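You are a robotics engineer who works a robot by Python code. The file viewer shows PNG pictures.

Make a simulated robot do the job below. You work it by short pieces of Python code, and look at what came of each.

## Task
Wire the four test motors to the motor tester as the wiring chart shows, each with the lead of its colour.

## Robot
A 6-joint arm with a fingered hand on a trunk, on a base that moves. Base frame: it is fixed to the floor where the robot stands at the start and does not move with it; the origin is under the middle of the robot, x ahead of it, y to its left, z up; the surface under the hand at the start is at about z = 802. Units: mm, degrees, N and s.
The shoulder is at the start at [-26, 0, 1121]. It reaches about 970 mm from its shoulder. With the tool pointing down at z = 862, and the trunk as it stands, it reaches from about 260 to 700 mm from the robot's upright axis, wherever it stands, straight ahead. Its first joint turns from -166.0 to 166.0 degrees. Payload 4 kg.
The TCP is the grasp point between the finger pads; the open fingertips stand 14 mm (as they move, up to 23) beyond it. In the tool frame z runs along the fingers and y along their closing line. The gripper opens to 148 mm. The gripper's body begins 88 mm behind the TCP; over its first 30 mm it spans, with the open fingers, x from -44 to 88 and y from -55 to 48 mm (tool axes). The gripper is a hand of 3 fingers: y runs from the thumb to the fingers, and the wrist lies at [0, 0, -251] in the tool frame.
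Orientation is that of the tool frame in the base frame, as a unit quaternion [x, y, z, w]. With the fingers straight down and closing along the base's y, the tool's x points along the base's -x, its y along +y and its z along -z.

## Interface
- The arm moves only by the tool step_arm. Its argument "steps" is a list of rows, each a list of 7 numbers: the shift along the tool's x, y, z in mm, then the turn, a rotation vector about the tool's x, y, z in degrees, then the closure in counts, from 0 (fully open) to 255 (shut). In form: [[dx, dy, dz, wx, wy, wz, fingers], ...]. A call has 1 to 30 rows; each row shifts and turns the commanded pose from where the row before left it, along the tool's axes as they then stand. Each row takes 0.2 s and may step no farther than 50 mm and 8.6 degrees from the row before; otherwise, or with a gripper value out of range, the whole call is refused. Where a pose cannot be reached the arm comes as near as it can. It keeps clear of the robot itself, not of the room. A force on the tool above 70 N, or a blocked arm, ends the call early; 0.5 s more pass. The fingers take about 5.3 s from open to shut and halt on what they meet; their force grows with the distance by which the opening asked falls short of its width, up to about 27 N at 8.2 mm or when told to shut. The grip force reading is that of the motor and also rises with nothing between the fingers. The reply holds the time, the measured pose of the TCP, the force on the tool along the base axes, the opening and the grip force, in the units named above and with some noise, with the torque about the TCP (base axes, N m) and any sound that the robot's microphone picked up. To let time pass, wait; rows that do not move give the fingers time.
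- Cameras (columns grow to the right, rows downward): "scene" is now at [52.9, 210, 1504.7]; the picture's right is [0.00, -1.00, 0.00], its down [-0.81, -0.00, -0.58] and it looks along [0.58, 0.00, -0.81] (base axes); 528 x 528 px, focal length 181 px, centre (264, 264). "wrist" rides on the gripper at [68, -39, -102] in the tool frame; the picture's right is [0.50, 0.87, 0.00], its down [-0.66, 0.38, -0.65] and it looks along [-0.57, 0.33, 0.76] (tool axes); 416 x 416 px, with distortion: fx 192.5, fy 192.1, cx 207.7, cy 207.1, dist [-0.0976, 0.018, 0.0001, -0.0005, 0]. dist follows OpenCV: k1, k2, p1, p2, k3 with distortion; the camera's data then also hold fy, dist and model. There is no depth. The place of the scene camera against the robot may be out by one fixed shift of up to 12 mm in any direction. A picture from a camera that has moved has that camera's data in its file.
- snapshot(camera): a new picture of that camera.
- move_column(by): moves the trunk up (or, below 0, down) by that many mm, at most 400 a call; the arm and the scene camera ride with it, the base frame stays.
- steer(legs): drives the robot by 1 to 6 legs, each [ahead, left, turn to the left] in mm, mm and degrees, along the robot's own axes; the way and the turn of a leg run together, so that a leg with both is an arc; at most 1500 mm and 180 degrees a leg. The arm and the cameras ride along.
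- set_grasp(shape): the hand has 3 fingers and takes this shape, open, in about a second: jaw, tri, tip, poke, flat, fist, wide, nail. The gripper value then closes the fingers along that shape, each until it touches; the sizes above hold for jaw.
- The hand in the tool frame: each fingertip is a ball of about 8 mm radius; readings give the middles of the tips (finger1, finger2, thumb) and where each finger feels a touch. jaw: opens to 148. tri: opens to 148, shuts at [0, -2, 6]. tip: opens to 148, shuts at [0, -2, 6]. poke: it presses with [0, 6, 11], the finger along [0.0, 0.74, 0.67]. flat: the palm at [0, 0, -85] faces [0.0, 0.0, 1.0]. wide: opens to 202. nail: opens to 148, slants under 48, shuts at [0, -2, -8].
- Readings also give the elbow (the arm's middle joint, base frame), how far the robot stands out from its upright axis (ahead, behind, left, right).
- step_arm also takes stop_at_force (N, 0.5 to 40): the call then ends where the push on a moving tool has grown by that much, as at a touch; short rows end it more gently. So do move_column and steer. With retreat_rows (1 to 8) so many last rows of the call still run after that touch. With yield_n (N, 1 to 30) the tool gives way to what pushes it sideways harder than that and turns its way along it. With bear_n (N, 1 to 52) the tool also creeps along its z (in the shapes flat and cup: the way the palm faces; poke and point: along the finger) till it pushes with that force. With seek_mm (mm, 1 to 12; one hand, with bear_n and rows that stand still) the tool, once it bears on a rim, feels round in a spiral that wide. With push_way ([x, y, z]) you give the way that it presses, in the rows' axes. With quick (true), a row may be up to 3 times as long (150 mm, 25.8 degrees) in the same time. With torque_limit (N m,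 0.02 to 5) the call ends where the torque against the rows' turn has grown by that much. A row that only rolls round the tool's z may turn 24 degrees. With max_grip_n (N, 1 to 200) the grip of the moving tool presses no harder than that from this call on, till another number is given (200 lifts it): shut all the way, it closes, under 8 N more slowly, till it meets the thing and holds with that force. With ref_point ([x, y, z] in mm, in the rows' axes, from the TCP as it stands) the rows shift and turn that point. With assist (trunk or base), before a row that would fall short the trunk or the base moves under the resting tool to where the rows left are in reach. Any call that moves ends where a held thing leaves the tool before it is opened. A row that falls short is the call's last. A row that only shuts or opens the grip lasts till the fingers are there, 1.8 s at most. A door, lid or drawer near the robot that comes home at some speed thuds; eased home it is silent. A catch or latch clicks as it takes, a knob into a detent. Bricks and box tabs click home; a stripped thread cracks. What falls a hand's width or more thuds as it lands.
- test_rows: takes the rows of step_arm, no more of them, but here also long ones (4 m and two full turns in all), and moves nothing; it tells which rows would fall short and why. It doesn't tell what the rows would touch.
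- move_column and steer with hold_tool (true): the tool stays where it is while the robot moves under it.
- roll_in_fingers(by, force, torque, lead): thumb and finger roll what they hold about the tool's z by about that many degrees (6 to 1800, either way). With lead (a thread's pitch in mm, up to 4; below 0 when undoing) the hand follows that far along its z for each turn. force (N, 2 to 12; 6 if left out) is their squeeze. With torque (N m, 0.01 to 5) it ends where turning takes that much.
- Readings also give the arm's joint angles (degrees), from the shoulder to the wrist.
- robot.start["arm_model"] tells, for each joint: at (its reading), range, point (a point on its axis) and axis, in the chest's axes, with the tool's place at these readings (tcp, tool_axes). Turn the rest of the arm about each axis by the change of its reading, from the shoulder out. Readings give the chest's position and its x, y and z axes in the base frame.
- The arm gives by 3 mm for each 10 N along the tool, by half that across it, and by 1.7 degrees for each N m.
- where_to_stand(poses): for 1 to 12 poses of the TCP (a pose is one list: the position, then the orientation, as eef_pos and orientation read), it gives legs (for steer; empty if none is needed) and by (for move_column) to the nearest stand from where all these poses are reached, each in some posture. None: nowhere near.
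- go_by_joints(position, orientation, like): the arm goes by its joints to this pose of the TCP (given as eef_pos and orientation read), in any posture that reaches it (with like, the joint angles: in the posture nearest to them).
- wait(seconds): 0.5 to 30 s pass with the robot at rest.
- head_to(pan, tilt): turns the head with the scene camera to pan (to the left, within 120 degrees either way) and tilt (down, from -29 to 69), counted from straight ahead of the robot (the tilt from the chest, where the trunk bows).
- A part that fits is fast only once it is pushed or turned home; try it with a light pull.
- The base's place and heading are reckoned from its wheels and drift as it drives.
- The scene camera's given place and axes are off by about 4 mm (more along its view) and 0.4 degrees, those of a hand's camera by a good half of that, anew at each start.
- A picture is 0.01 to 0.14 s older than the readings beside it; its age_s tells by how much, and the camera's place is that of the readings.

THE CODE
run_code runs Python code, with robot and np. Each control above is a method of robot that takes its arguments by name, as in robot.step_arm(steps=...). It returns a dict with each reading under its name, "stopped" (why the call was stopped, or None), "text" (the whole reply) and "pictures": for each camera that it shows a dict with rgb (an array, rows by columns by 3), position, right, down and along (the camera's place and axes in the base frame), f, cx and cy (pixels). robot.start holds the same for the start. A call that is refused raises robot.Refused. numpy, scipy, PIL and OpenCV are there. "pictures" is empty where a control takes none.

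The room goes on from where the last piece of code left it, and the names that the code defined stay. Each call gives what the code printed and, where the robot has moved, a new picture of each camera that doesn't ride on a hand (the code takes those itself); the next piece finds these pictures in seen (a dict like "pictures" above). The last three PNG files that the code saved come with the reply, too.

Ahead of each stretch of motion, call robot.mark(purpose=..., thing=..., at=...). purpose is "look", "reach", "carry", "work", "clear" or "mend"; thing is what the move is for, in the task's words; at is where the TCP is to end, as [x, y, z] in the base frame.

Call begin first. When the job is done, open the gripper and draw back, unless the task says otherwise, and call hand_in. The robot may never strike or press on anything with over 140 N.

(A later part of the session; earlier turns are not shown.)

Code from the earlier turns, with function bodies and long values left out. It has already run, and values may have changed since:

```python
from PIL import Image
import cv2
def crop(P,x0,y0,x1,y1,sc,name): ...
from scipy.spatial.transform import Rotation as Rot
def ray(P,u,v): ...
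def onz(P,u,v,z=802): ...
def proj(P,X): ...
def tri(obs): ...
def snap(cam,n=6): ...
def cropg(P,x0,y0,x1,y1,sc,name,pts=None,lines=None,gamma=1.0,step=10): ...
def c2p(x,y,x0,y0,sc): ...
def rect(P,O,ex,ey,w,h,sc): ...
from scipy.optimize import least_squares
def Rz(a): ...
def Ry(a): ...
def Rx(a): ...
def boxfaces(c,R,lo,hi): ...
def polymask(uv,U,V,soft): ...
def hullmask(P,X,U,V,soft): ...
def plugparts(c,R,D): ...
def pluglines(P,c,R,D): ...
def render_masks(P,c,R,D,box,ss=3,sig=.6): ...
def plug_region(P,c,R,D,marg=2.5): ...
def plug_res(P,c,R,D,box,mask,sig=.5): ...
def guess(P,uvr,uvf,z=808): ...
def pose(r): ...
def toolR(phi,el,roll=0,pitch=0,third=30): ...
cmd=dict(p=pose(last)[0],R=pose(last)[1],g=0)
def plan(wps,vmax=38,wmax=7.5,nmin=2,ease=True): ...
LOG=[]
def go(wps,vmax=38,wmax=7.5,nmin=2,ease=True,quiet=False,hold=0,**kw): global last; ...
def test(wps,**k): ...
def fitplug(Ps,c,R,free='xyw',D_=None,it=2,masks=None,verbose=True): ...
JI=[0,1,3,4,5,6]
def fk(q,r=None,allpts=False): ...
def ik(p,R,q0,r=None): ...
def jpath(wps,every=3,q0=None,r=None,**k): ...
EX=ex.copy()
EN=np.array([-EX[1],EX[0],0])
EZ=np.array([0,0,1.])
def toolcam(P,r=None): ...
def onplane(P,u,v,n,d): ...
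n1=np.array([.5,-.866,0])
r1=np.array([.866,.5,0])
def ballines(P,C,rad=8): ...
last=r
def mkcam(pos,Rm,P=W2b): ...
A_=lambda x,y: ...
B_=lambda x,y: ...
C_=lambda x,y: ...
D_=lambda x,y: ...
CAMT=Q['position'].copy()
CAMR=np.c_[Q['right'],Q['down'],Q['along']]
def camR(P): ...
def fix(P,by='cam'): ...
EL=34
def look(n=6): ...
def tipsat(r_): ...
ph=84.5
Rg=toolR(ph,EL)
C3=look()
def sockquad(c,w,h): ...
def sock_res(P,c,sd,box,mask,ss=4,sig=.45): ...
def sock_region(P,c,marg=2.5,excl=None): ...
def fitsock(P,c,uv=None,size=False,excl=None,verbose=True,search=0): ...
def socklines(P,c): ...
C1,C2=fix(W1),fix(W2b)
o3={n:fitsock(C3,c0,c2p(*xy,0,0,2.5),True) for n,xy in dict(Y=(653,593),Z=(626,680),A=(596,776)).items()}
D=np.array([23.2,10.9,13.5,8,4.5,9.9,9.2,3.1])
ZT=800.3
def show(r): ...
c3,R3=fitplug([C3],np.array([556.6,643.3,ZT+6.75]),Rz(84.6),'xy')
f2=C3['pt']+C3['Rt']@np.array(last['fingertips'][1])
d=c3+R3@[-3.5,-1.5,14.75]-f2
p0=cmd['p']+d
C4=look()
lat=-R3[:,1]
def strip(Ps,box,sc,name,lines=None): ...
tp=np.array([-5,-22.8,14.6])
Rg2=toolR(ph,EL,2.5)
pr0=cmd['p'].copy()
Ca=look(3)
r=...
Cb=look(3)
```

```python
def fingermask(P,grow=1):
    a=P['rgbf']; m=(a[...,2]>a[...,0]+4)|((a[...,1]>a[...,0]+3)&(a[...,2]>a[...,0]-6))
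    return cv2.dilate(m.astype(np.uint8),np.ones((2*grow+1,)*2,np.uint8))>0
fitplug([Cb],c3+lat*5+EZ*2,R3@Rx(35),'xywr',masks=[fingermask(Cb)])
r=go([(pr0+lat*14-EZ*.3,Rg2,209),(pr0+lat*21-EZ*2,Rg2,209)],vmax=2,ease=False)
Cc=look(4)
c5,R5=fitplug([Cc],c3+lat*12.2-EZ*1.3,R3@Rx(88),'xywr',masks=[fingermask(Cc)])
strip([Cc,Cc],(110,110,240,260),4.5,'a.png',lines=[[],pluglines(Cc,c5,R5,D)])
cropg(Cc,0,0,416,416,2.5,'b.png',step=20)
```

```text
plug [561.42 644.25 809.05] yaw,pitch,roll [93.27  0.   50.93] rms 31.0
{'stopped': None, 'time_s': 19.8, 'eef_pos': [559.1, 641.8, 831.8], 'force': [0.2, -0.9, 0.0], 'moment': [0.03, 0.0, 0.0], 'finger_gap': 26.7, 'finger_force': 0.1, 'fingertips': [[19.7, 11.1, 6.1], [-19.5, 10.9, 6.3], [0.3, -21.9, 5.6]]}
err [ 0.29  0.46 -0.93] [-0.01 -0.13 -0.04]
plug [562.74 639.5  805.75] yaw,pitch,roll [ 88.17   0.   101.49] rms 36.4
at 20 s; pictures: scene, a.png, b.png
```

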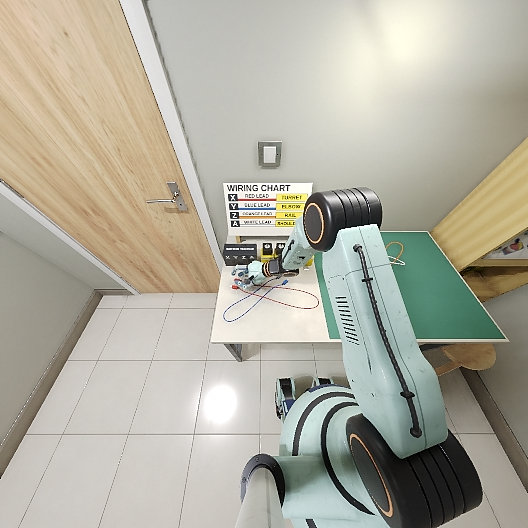

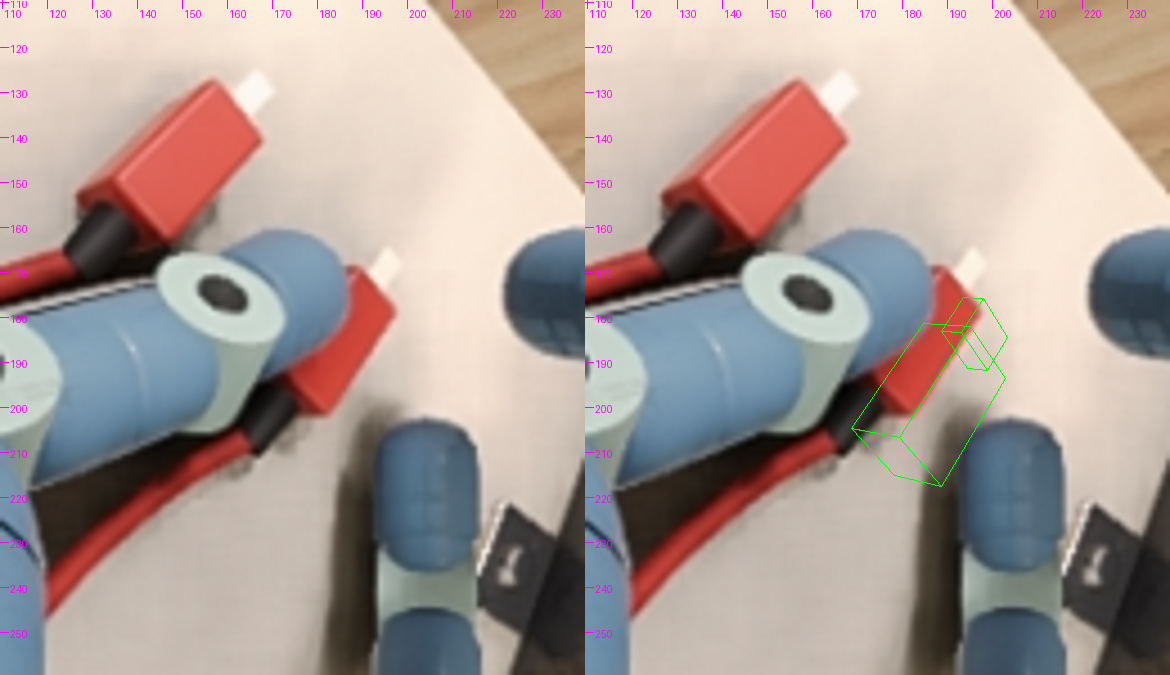

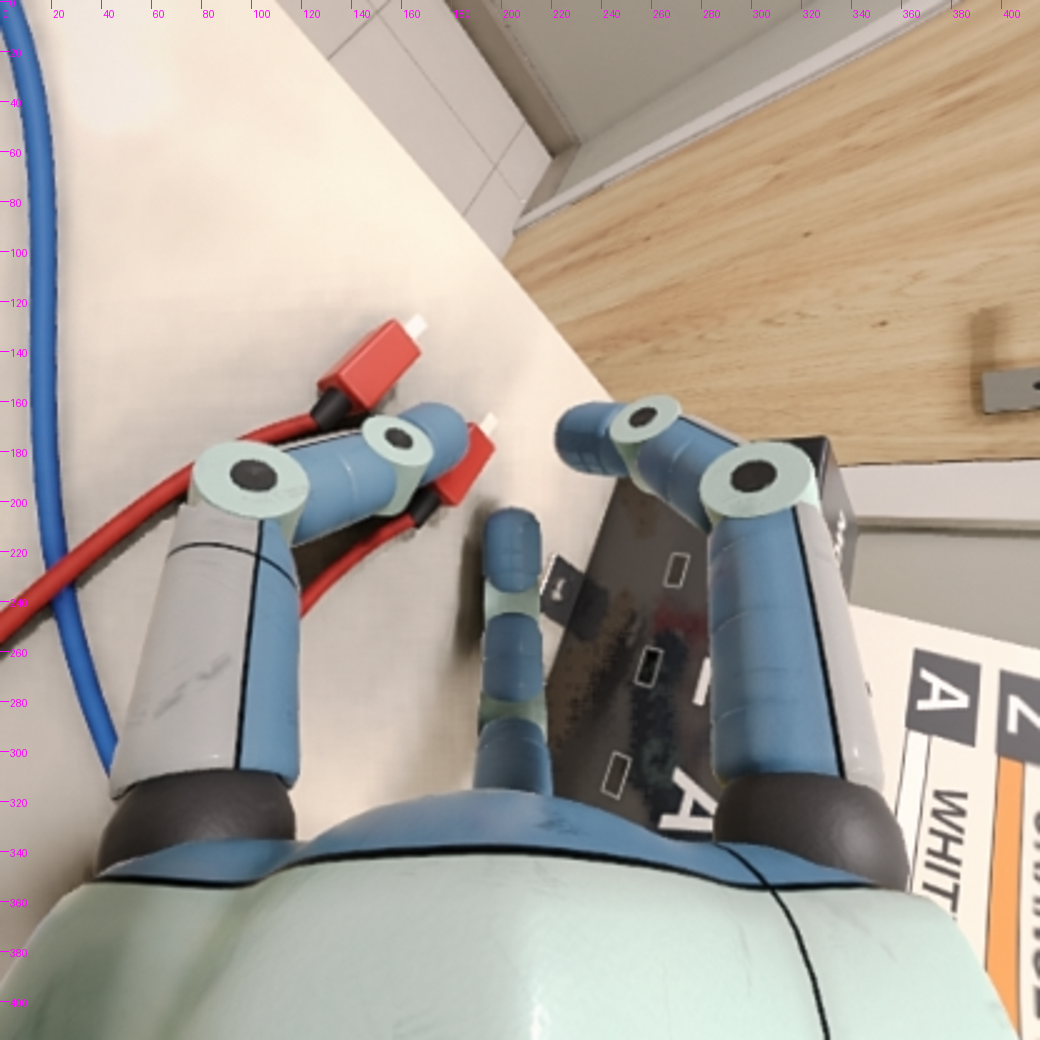

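```python
cr2,Rr2=fitplug([Cc],np.array([517.8,647.5,ZT+6.75]),Rz(85),'xyw',masks=[fingermask(Cc)])
cr1,Rr1=fitplug([Cc],c3,R3,'xyw',masks=[fingermask(Cc)])
Qn=mkcam(CAMT,CAMR)
print(onplane(Qn,*c2p(251,475,0,0,2.5),np.array([1.,0,0]),10),onplane(Qn,*c2p(398,439,0,0,2.5),np.array([1.,0,0]),9))
for xy,h in(((753,476),10),((642,416),9)):
    Y=onplane(Qn,*c2p(*xy,0,0,2.5),n1,h); print(Y@r1,Y[2])
FD=[np.array([.866,.5,0]),np.array([-.866,.5,0]),np.array([0,-1.,0])]
def handpts(rs):
    pts=[];rad=[];nm=[]
    for i,r_ in enumerate(rs):
        dr=r_-24.6
        ch=[(r_-.5,7.5),(34.8+.7*dr,-15.6),(53+.4*dr,-43),(38,-87)] if i==2 else [(r_,6.5),(40.1+.85*dr,-11.3),(51.6+.5*dr,-42.7),(38,-87)]
        ch=[FD[i]*a+[0,0,b_] for a,b_ in ch]
        for k in range(3):
            for t in np.linspace(0,1,7):
                pts.append(ch[k]*(1-t)+ch[k+1]*t); rad.append([8.1,8.4,9.3][k]); nm.append('%s%d'%(['f1','f2','th'][i],k))
    for z in(-88,-110,-136):
        for a in np.arange(0,6.28,.2): pts.append(np.array([46*np.cos(a),48*np.sin(a),z])); rad.append(0); nm.append('body')
    pts.append(np.array([76,-44,-112.])); rad.append(20); nm.append('cam')
    pts.append(np.array([0,0,-251.])); rad.append(65); nm.append('wrist')
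    return np.array(pts),np.array(rad),np.array(nm)
def pinchM(r_=15.5): return (FD[1]+FD[2])/2*r_+[0,0,7]
def boxd(X,lo,hi): return np.linalg.norm(np.maximum(np.maximum(np.array(lo)-X,X-np.array(hi)),0),axis=1)
def clear(Rh,ph_,rs,dp=0,dr=0):
    # hand pose in the frame of the level, seated plug (origin: its centre)
    H,rad,nm=handpts(rs); T=Ry(dp)@Rx(dr); X=(H@Rh.T+ph_-[15,0,0])@T.T+[15,0,0]
    o={}
    def put(k,v): i=np.argmin(v); o[k]=(round(float(v[i]),1),str(nm[i]))
    put('table',X[:,2]-rad+39); put('face',11.6-X[:,0]-rad)
    for k,y in(('L36',36),('R61',-61.5)):
        Y=X-[0,y,0]; put(k,np.minimum(boxd(Y,[-11.6,-6.75,-5.5],[11.6,6.75,5.5]),boxd(Y,[-21,0,0],[0,0,0])-3.1)-rad)
    return o
for el in(28,32,36):
  for be,ro in((12,0),(15,0),(15,-5)):
    for r3 in (8,14):
        Rh=toolR(-be,el,ro); p_=np.array([-5.5,0,2.5])-Rh@pinchM()
        print(el,be,ro,r3,clear(Rx(90)@Rh,Rx(90)@p_,(r3,15.5,15.5),2,-2))
```

```text
plug [516.42 646.55 807.05] yaw,pitch,roll [86.44  0.    0.  ] rms 21.2
plug [551.31 643.1  807.05] yaw,pitch,roll [87.38  0.    0.  ] rms 17.2
[ 10.   -51.21 -42.58] [  9.   -32.29 -15.49]
49.35928586466147 -42.05035594571101
37.12139698925448 -10.451228394276455
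28 12 0 8 {'table': (3.7, 'f22'), 'face': (2.2, 'f10'), 'L36': (24.1, 'th0'), 'R61': (-5.4, 'f11')}
28 12 0 14 {'table': (3.7, 'f22'), 'face': (-0.5, 'f10'), 'L36': (24.1, 'th0'), 'R61': (-8.4, 'f11')}
28 15 0 8 {'table': (6.9, 'f22'), 'face': (2.3, 'f10'), 'L36': (24.1, 'th0'), 'R61': (-4.9, 'f11')}
28 15 0 14 {'table': (6.9, 'f22'), 'face': (-0.4, 'f10'), 'L36': (24.1, 'th0'), 'R61': (-8.3, 'f11')}
28 15 -5 8 {'table': (7.9, 'f22'), 'face': (2.0, 'f10'), 'L36': (23.0, 'th0'), 'R61': (-3.4, 'f11')}
28 15 -5 14 {'table': (7.9, 'f22'), 'face': (-0.9, 'f10'), 'L36': (23.0, 'th0'), 'R61': (-5.5, 'f11')}
32 12 0 8 {'table': (3.7, 'f22'), 'face': (1.3, 'f10'), 'L36': (24.1, 'th0'), 'R61': (-8.4, 'f11')}
32 12 0 14 {'table': (3.7, 'f22'), 'face': (-1.8, 'f10'), 'L36': (24.1, 'th0'), 'R61': (-8.4, 'f11')}
32 15 0 8 {'table': (6.8, 'f22'), 'face': (1.4, 'f10'), 'L36': (24.1, 'th0'), 'R61': (-8.4, 'f11')}
32 15 0 14 {'table': (6.8, 'f22'), 'face': (-1.7, 'f10'), 'L36': (24.1, 'th0'), 'R61': (-8.4, 'f11')}
32 15 -5 8 {'table': (8.1, 'f22'), 'face': (1.0, 'f10'), 'L36': (22.9, 'th0'), 'R61': (-4.9, 'f11')}
32 15 -5 14 {'table': (8.1, 'f22'), 'face': (-2.1, 'f10'), 'L36': (22.9, 'th0'), 'R61': (-6.6, 'f11')}
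36 12 0 8 {'table': (3.5, 'f22'), 'face': (0.4, 'f10'), 'L36': (24.1, 'th0'), 'R61': (-8.4, 'f11')}
36 12 0 14 {'table': (3.5, 'f22'), 'face': (-3.0, 'f10'), 'L36': (24.1, 'th0'), 'R61': (-8.4, 'f11')}
36 15 0 8 {'table': (6.6, 'f22'), 'face': (0.5, 'f10'), 'L36': (24.0, 'th0'), 'R61': (-8.4, 'f11')}
36 15 0 14 {'table': (6.6, 'f22'), 'face': (-2.9, 'f10'), 'L36': (24.0, 'th0'), 'R61': (-8.4, 'f11')}
36 15 -5 8 {'table': (8.2, 'f22'), 'face': (0.2, 'f10'), 'L36': (22.9, 'th0'), 'R61': (-5.9, 'f11')}
36 15 -5 14 {'table': (8.2, 'f22'), 'face': (-3.3, 'f10'), 'L36': (22.9, 'th0'), 'R61': (-7.6, 'f11')}
at 20 s; pictures: none, as the robot has not moved
```

```python
def gripR(side,el=30,be=14,ro=2):
    # hand orientation in the frame of the plug as it lies; side=+1: rolled to the right for plugging
    return toolR(-be*side,el,-ro*side,third=30 if side>0 else -90)
def wrap(a): return (a+180)%360-180
for side in(1,-1):
    print('side',side)
    for n,p in dict(X=[610,698,839],A=[625,590,839],S=[632,522,839],E=[648,397,839],T=[655,336,839]).items():
        q,e=ik(np.array(p),Rz(7)@Rx(90*side)@gripR(side),[-20,50,0,120,0,-70,100]); print(n,wrap(q[JI]).round(0),round(e))
    for n,(p,ph_) in dict(r1=([551,637,812],87),b1=([566,432,812],-44),a=([500,400,812],-90),b=([500,300,812],-60),c=([500,300,812],-120),d=([500,300,812],0),e=([500,300,812],60)).items():
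        q,e=ik(np.array(p),Rz(ph_)@gripR(side),[-20,50,0,120,-ph_*.8,-60,100]); print(n,wrap(q[JI]).round(0),round(e))
```

```text
side 1
X [-34.  59. 110.   3. -73. 151.] 0
A [-20.  58. 119. -10. -80. 152.] 0
S [-10.  57. 122. -20. -83. 151.] 0
E [  9.  57. 122. -39. -83. 152.] 0
T [ 18.  58. 120. -49. -82. 153.] 0
r1 [-16.  52. 115. -51. -55.  61.] 0
b1 [-37.  57.  98. 110. -70.  40.] 0
a [-30.  62.  82. 145. -86.  43.] 0
b [-28.  53. 114. 112. -66.  53.] 0
c [-12.  62.  78. 157. -89.  46.] 0
d [-18.  56. 148.  35. -87.  76.] 0
e [ 31.  53. 139. -62. -72.  41.] 0
side -1
X [-53.  74.  67.  89. -81.  49.] 0
A [-46.  65.  90.  80. -79.  64.] 0
S [-41.  62. 101.  73. -78.  72.] 0
E [-27.  58. 115.  58. -80.  83.] 0
T [-19.  58. 119.  50. -82.  86.] 0
r1 [ -11.   57.   94.  -98.  -59. -153.] 0
b1 [ -37.   52.  121.   73.  -64. -180.] 0
a [-37.  56. 102. 123. -72. 170.] 0
b [ -29.   52.  134.   76.  -66. -165.] 0
c [-21.  57.  95. 137. -77. 169.] 0
d [ 12.  58. 150. -18. -95. 172.] 0
e [  32.   52.  121. -100.  -64. -178.] 0
at 20 s; pictures: none, as the robot has not moved
```

```python
Rh=Rr2@gripR(1,33,15,0)
def tcp_for(c,Rp_,Rh,back=5.5,h=9.5,r_=15.5,zt=None):
    m=c+Rp_[:,0]*-back; m[2]=(ZT if zt is None else zt)+h
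    return m-Rh@pinchM(r_)
off=cmd['p']-Cc['pt']; print(off)
pg=tcp_for(cr2,Rr2,Rh)+off
robot.mark(purpose='reach',thing='red lead',at=pg.tolist())
go([(cmd['p']+[-4,0,10],Rg,213),(pg+[4,0,19],Rh,217),(pg+[0,0,13],Rh,217)],vmax=10,wmax=4,hold=2)
C5=look()
c5,R5=fitplug([C5],cr2,Rr2,'xyw',masks=[fingermask(C5)])
print(C5['pt']-cmd['p'],[R5.T@(C5['pt']+C5['Rt']@np.array(t)-c5) for t in last['fingertips']])
strip([C5,C5],(130,130,250,280),4.8,'a.png',lines=[[],pluglines(C5,c5,R5,D)])
```

```text
[0.76 1.71 2.57]
{'stopped': None, 'time_s': 21.7, 'eef_pos': [515.7, 640.7, 835.2], 'force': [-0.2, -0.2, 0.1], 'moment': [0.0, -0.04, 0.02], 'finger_gap': 21.5, 'finger_force': 0.1, 'fingertips': [[16.4, 10.8, 5.8], [-16.1, 10.1, 5.1], [-0.5, -19.2, 6.2]]}
{'mean force': [-0.35, 0.06, 0.03]}
err [-0.62 -0.51 -0.48] [ 0.17  0.24 -0.01]
plug [516.63 649.99 807.05] yaw,pitch,roll [84.64  0.    0.  ] rms 22.2
[-0.9   0.11 -0.7 ] [array([ 6.06, -4.32, 41.27]), array([-13.09, -15.79,  17.63]), array([-5.2 , 16.44, 16.21])]
at 22 s; pictures: scene, a.png
```

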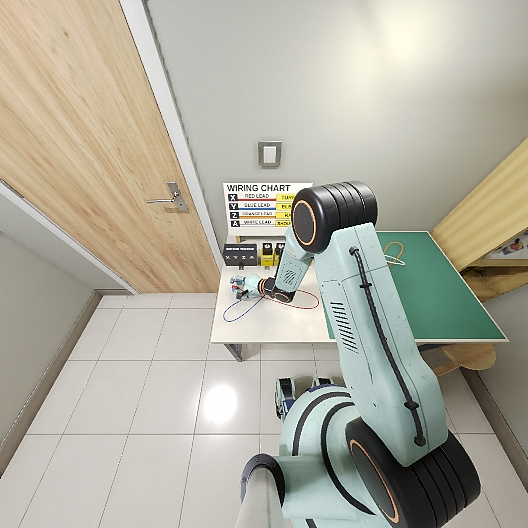

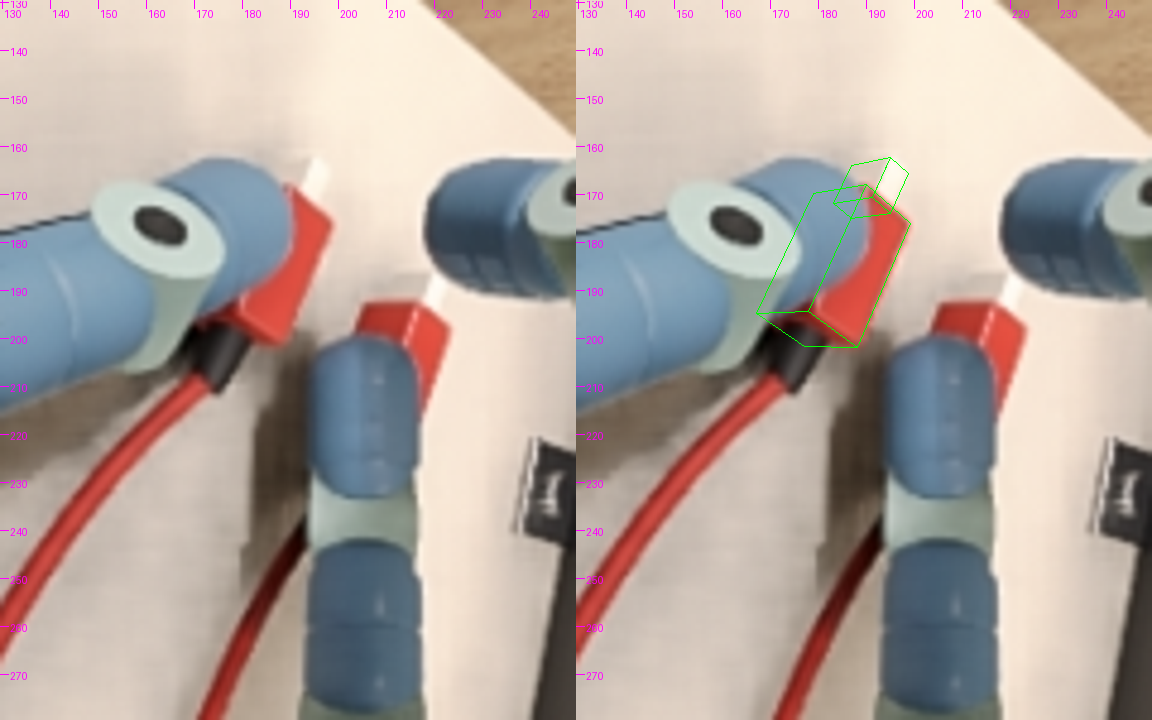

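```python
def withpose(P,pt,Rt):
    C=mkcam(pt+Rt@CAMT,Rt@CAMR,P); C['pt']=np.array(pt); C['Rt']=Rt; return C
def cmd_of(C):
    for cm,rr in LOG[::-1]:
        if rr['time_s']<=C['r']['time_s']: return cm['p'],cm['R']
for nm_,C in dict(C2=C2,C3=C3,C4=C4,Ca=Ca,Cb=Cb,Cc=Cc,C5=C5).items():
    cz=fitsock(C,o3['Z'],search=3,verbose=False); uv=proj(C,cz)[0]
    out=[]
    for pt,Rt in ((C['pt'],C['Rt']),pose(C['r']),cmd_of(C),fk(C['r']['joint angles'],C['r'])):
        X=onplane(withpose(C,pt,Rt),*uv,EN,710.2); out.append([X@EX,X[2]])
    print(nm_,np.ravel(out),'| cam-fk',C['pt']-pt,'eef-fk',pose(C['r'])[0]-pt,'cmd-fk',cmd_of(C)[0]-pt)
```

```text
C2 [-544.74  839.14 -544.49  839.72 -544.34  839.8  -545.31  839.3 ] | cam-fk [-0.4  -1.31  0.37] eef-fk [-0.55 -1.37  1.05] cmd-fk [ 0.55 -0.67  0.05]
C3 [-543.76  838.81 -544.33  841.45 -543.93  839.84 -544.78  840.18] | cam-fk [-0.82 -1.48 -0.97] eef-fk [-0.58 -0.7   1.66] cmd-fk [-1.69 -1.44  0.82]
C4 [-543.44  838.56 -544.7   839.86 -544.7   839.86 -545.37  839.42] | cam-fk [-0.91 -2.   -0.16] eef-fk [-0.74 -0.85  0.83] cmd-fk [-0.74 -0.85  0.83]
Ca [-543.31  838.85 -544.62  840.52 -544.87  838.68 -545.07  840.4 ] | cam-fk [-1.78 -2.28 -0.37] eef-fk [-0.11 -0.7   0.37] cmd-fk [-1.31 -0.58 -0.7 ]
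Cb [-543.7   838.98 -543.7   840.35 -544.68  838.63 -545.09  839.75] | cam-fk [-0.94 -1.78 -0.24] eef-fk [-0.09 -1.58  0.79] cmd-fk [-1.12 -0.71 -0.28]
Cc [-542.54  837.52 -544.26  839.94 -543.94  840.51 -545.39  839.9 ] | cam-fk [-1.33 -3.36 -1.33] eef-fk [-0.28 -1.18  0.32] cmd-fk [-0.57 -1.65  1.24]
C5 [-544.81  839.59 -544.21  839.73 -544.67  841.05 -545.54  839.64] | cam-fk [-0.96 -0.63  0.38] eef-fk [-0.68 -1.24  0.59] cmd-fk [-0.06 -0.73  1.07]
at 22 s; pictures: none, as the robot has not moved
```

```python
FKOFF=np.array([-.45,-1.1,.75])
def est(r):
    p1,R1=fk(r['joint angles'],r); p2,R2=pose(r)
    return .65*(p1+FKOFF)+.35*p2,Rot.from_matrix([R1,R2]).mean([.65,.35]).as_matrix()
def refix(P): return withpose(P,*est(P['r']))
def look(n=6):
    P=snap('wrist',n); P['r']=last; P['given']=(P['position'].copy(),camR(P)); return refix(P)
ZT=801.
C2,C3,C4,Ca,Cb,Cc,C5=[refix(C) for C in (C2,C3,C4,Ca,Cb,Cc,C5)]
fitplug([Cc],cr2,Rr2,'xyw',masks=[fingermask(Cc)])
c5,R5=fitplug([Cc,C5],np.array([517,649,ZT+6.75]),Rz(85.5),'xyw',masks=[fingermask(Cc),fingermask(C5)])
Rh=R5@gripR(1,33,15,-1)
pg=tcp_for(c5,R5,Rh,back=5.2); print(pg,C5['pt'],cmd['p'])
go([(pg+[0,0,9],Rh,217),(pg+[0,0,4],Rh,217)],vmax=4)
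r=go([(pg+[0,0,-3],Rh,217)],vmax=.8,ease=False,stop_at_force=2.5)
C6=look()
c6,R6=fitplug([C6],c5,R5,'xyw',masks=[fingermask(C6)])
print([R6.T@(C6['pt']+C6['Rt']@np.array(t)-c6) for t in last['fingertips']])
strip([C6,C6],(130,130,250,280),4.8,'a.png',lines=[[],pluglines(C6,c6,R6,D)])
```

```text
plug [517.76 649.89 807.05] yaw,pitch,roll [86.12  0.    0.  ] rms 20.0
plug [517.22 649.4  807.75] yaw,pitch,roll [86.12  0.    0.  ] rms 22.5
[516.5  642.59 820.81] [515.85 640.79 835.3 ] [516.32 641.21 835.68]
{'stopped': None, 'time_s': 22.7, 'eef_pos': [516.0, 642.2, 823.2], 'force': [-0.6, 0.4, 0.0], 'moment': [-0.01, 0.03, -0.02], 'finger_gap': 21.5, 'finger_force': 0.0, 'fingertips': [[16.4, 10.8, 5.8], [-16.1, 10.1, 5.1], [-0.5, -19.2, 6.2]]}
err [-0.5  -0.39 -1.61] [ 0.16 -0.19 -0.11]
{'stopped': "stopped in row 7: the force on the tool changed by as much as was asked; the commanded pose now lies on the row's line, as far along as the tool got", 'time_s': 24.7, 'eef_pos': [517.1, 642.7, 820.9], 'force': [0.1, 0.0, 1.6], 'moment': [-0.01, -0.07, 0.01], 'finger_gap': 22.2, 'finger_force': 0.1, 'fingertips': [[16.4, 10.8, 5.8], [-16.1, 10.1, 5.1], [-0.5, -19.2, 6.2]]}
{'touch': [None, None, [-4.8, -20.9, 14.9]], 'stopped in row 7': "the force on the tool changed by as much as was asked; the commanded pose now lies on the row's line, as far along as the tool got"}
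err [0.6  0.11 3.09] [ 0.21 -0.26 -0.32]
plug [516.29 648.46 807.75] yaw,pitch,roll [85.18  0.    0.  ] rms 22.7
[array([ 8.44, -6.61, 25.69]), array([-10.84, -17.47,   1.87]), array([-2.37, 14.62,  0.84])]
at 25 s; pictures: scene, a.png
```

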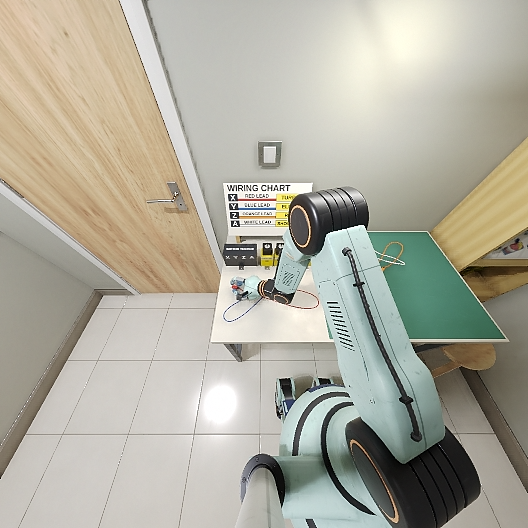

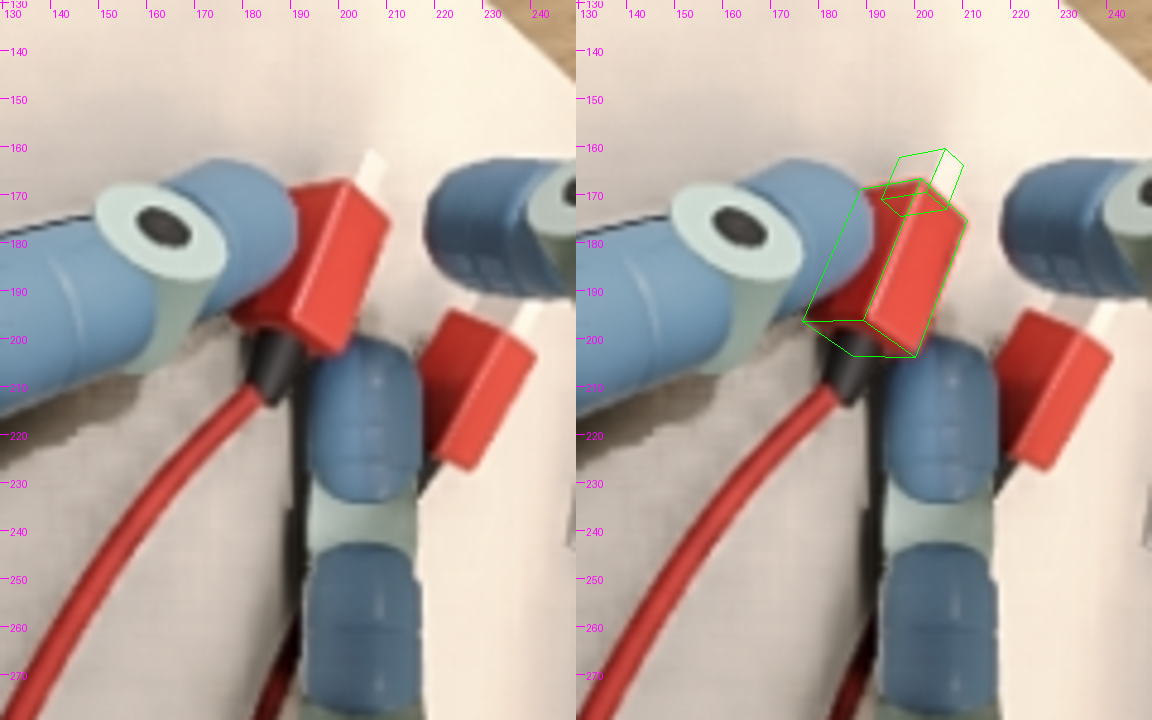

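```python
def grip(g,n=2,**kw):
    global last
    last=robot.step_arm(steps=[[0,0,0,0,0,0,g]]*n,**kw); cmd['g']=g; LOG.append((dict(cmd),{k:v for k,v in last.items() if k!='pictures'})); show(last); return last
r=grip(255,2,max_grip_n=7)
C7=look()
c7,R7=fitplug([C7],c6,R6,'xywr',masks=[fingermask(C7)])
print([R7.T@(C7['pt']+C7['Rt']@np.array(t)-c7) for t in last['fingertips']])
strip([C7,C7],(130,130,250,280),4.8,'a.png',lines=[[],pluglines(C7,c7,R7,D)])
```

```text
{'stopped': None, 'time_s': 26.5, 'eef_pos': [517.0, 642.7, 821.1], 'force': [-0.6, 0.6, 1.0], 'moment': [0.07, -0.02, 0.04], 'finger_gap': 8.5, 'finger_force': 4.5, 'fingertips': [[3.6, 3.1, 6.2], [-12.0, 8.4, 4.6], [0.2, -13.2, 5.5]]}
{'mean force': [0.02, 0.15, 0.59], 'touch': [[0.2, 1.0, 10.0], [-9.3, 2.2, 5.3], [-2.1, -8.3, 7.0]]}
plug [519.36 648.09 807.75] yaw,pitch,roll [83.71  0.   -6.15] rms 28.6
[array([ 1.29, -2.58, 13.17]), array([ -8.44, -11.98,   3.62]), array([-2.37, 11.98,  5.93])]
at 27 s; pictures: scene, a.png
```

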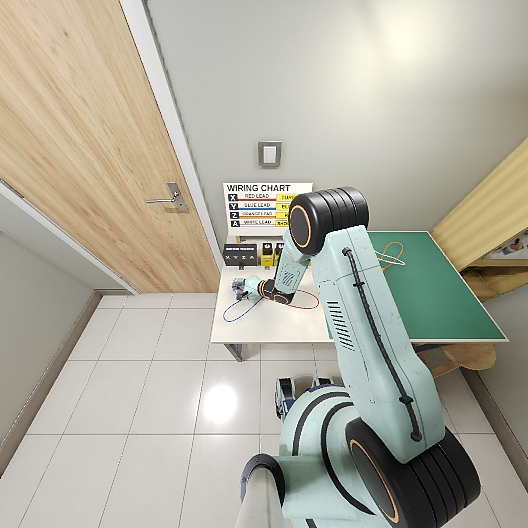

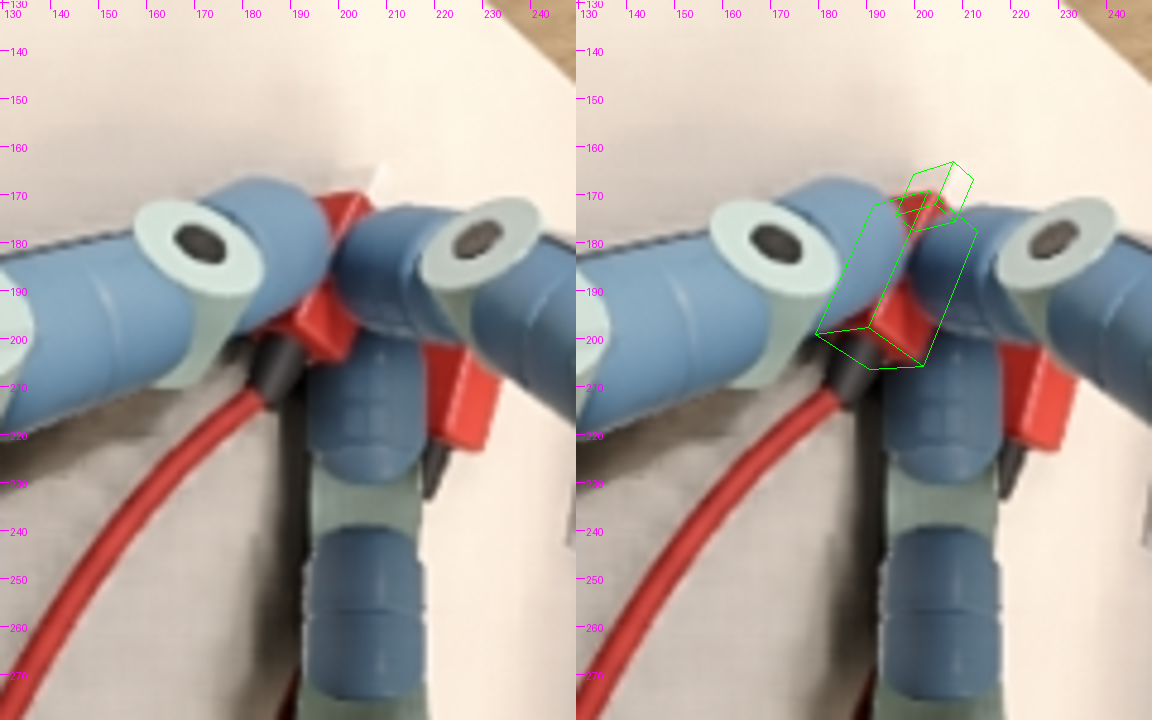

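```python
def inhand(C,c,R): return C['Rt'].T@(c-C['pt']),C['Rt'].T@R
def inworld(C,h): return C['pt']+C['Rt']@h[0],C['Rt']@h[1]
def describe(h,r=None):
    r=r or last
    print('tips in plug frame',[h[1].T@(np.array(t)-h[0]) for t in r['fingertips']])
    print('touch in plug frame',[None if t is None else h[1].T@(np.array(t)-h[0]) for t in (r.get('touch') or [])])
    M=h[1].T@Rz(30); z=M[:,2]; print('el %.1f beta %.1f pinch line'%(np.degrees(np.arcsin(-z[2])),np.degrees(np.arctan2(-z[1],z[0]))),-M[:,1])
h6=inhand(C6,c6,R6); describe(h6)
robot.mark(purpose='carry',thing='red lead',at=[612,692,841])
r=go([(cmd['p']+[0,2,25],Rh,255)],vmax=6,max_grip_n=14,hold=2)
C8=look()
c8,R8=fitplug([C8],*inworld(C8,h6),'xywrp',masks=[fingermask(C8)])
h8=inhand(C8,c8,R8); describe(h8)
strip([C8,C8],(160,150,230,225),8,'a.png',lines=[[],pluglines(C8,c8,R8,D)])
cropg(C8,0,0,416,416,2.5,'b.png',step=20)
```

```text
tips in plug frame [array([ 1.04, -4.25, 12.93]), array([ -8.97, -14.35,   4.47]), array([-2.26,  9.54,  4.17])]
touch in plug frame [array([ 2.1 , -4.31,  7.51]), array([-7.15, -7.87,  3.55]), array([-2.12,  3.95,  3.66])]
el 32.8 beta 13.7 pinch line [0.25 0.97 0.02]
{'stopped': None, 'time_s': 28.0, 'eef_pos': [517.6, 644.0, 845.7], 'force': [0.3, 0.3, -0.2], 'moment': [0.01, -0.02, -0.01], 'finger_gap': 8.4, 'finger_force': 10.1, 'fingertips': [[2.1, 0.5, 4.4], [-11.8, 6.4, 4.8], [0.5, -13.1, 5.8]]}
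{'mean force': [0.03, 0.13, 0.12], 'touch': [[-3.4, -1.4, 7.1], [-8.1, 2.3, 4.6], [-1.6, -7.1, 6.7]]}
err [ 0.5 -0.7 -0.2] [0.09 0.28 0.28]
plug [516.5  647.35 833.21] yaw,pitch,roll [78.6   7.28 12.96] rms 24.9
tips in plug frame [array([ 0.11,  0.97, 11.92]), array([ -4.87, -11.93,   5.83]), array([-0.8 , 10.46,  1.99])]
touch in plug frame [array([-0.04, -1.28,  5.91]), array([-3.9 , -6.49,  5.95]), array([-0.25,  4.34,  3.84])]
el 23.7 beta 11.8 pinch line [ 0.12  0.98 -0.18]
at 28 s; pictures: scene, a.png, b.png
```

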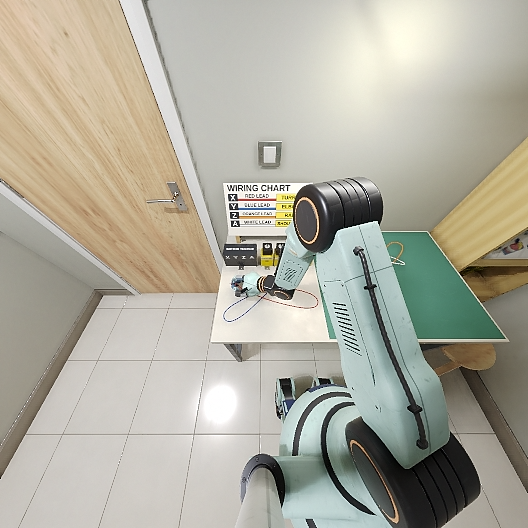

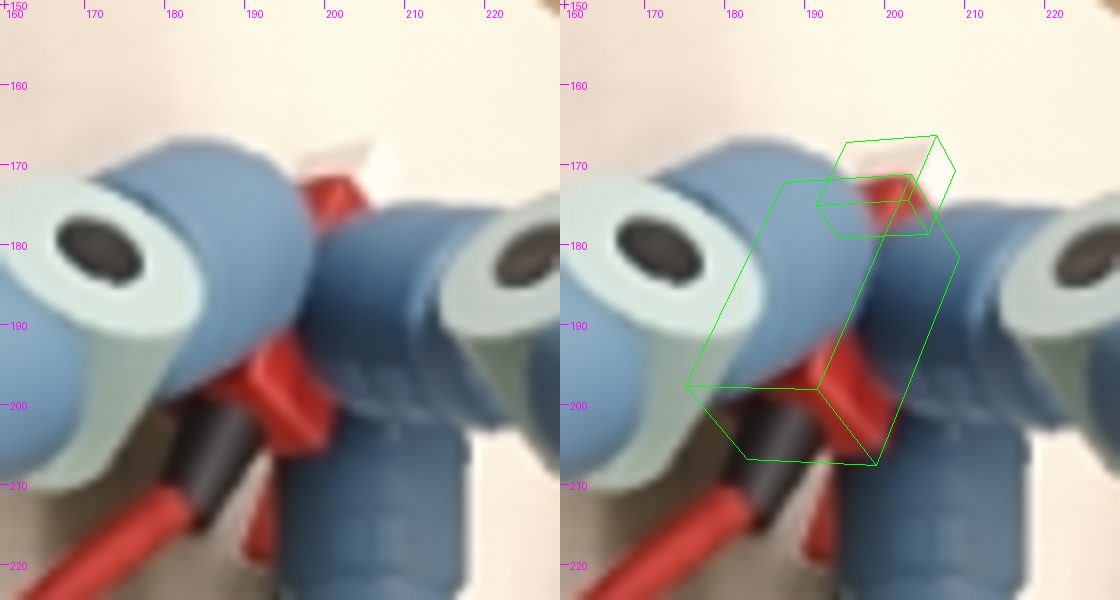

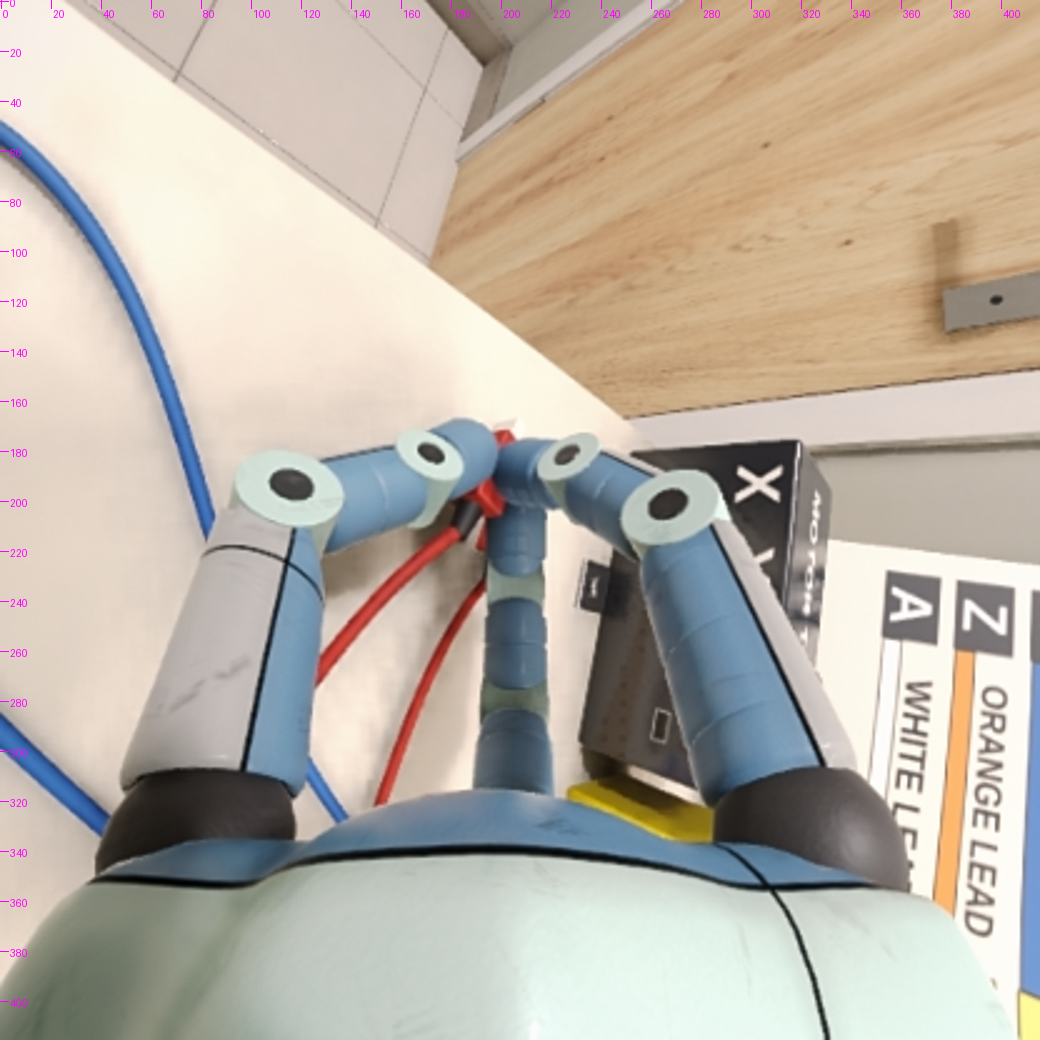

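```python
D=np.array([23.2,10.9,13.5,8,4.5,9.9,9.2,3.0,4.0])
def plugparts(c,R,D):
    L,w,t,nl,nw,nt,bl,br,br0=D
    ang=np.linspace(0,2*np.pi,16,endpoint=False)
    boot=np.array([[x,b_*np.cos(a),b_*np.sin(a)] for x,b_ in((-L/2,br0),(-L/2-bl,br)) for a in ang])@R.T+c
    return boxfaces(c,R,[-L/2,-w/2,-t/2],[L/2,w/2,t/2]),boxfaces(c,R,[L/2,-nw/2,-nt/2],[L/2+nl,nw/2,nt/2]),boot
def pluglines(P,c,R,D):
    b,n,boot=plugparts(c,R,D); uv=proj(P,boot); h=cv2.convexHull(uv.astype(np.float32),returnPoints=False)[:,0]
    return [proj(P,np.vstack([q,q[:1]])) for q,nn in b+n if nn@(P['position']-q[0])>0]+[uv[np.r_[h,h[0]]]]
views=[(C2,0),(Cc,0),(C6,0),(C2,1),(C3,1),(C2,2)]
st=[(c5,R5),(c3+[0,0,.7],R3),(np.array([596,461,807.7]),Rz(-43.6))]
ini=[fitplug([P],*st[k],'xyw',masks=None if k==2 else [fingermask(P)]) for P,k in views]
regs=[]
for (P,k),(c,R) in zip(views,ini):
    bx,m=plug_region(P,c,R,D,2)
    if k<2: m=m&~fingermask(P)[bx[1]:bx[3],bx[0]:bx[2]]
    regs.append((bx,m))
def f(p): return np.concatenate([plug_res(P,c+[q[0],q[1],0],Rz(q[2])@R,D+p[:9],*rg) for (P,k),(c,R),rg,q in zip(views,ini,regs,p[9:].reshape(-1,3))]+[p[:9]*20])
s=least_squares(lambda q:f(q-10),np.zeros(9+3*len(views))+10,diff_step=.005,loss='soft_l1',f_scale=15,max_nfev=15); p=s.x-10
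print(D+p[:9]); print(p[9:].reshape(-1,3))
Dn=D+p[:9]
cropg(Cc,115,118,175,178,16,'a.png',lines=pluglines(Cc,ini[1][0]+[*p[12:14],0],Rz(p[14])@ini[1][1],Dn),step=5)
cropg(C8,165,158,225,222,16,'b.png',step=5,gamma=.8)
cropg(C6,165,155,225,219,16,'c.png',lines=pluglines(C6,ini[2][0]+[*p[15:17],0],Rz(p[17])@ini[2][1],Dn),step=5,gamma=.8)
```

```text
plug [517.39 648.23 807.75] yaw,pitch,roll [85.57  0.    0.  ] rms 15.8
plug [517.73 649.46 807.75] yaw,pitch,roll [86.5  0.   0. ] rms 20.5
plug [516.32 648.46 807.75] yaw,pitch,roll [85.54  0.    0.  ] rms 22.2
plug [556.55 643.98 807.75] yaw,pitch,roll [84.7  0.   0. ] rms 15.3
plug [557.79 644.75 807.75] yaw,pitch,roll [85.83  0.    0.  ] rms 22.6
plug [594.98 461.51 807.7 ] yaw,pitch,roll [-43.84   0.     0.  ] rms 13.9
[23.03 11.21 13.34  8.13  4.68 10.44  9.65  2.99  4.7 ]
[[-0.01  0.07 -0.14]
 [ 0.15  0.04  0.24]
 [ 0.04  0.07  0.33]
 [-0.02  0.07 -0.1 ]
 [ 0.07  0.09  0.09]
 [ 0.02 -0.05  0.13]]
at 28 s; pictures: a.png, b.png, c.png
```

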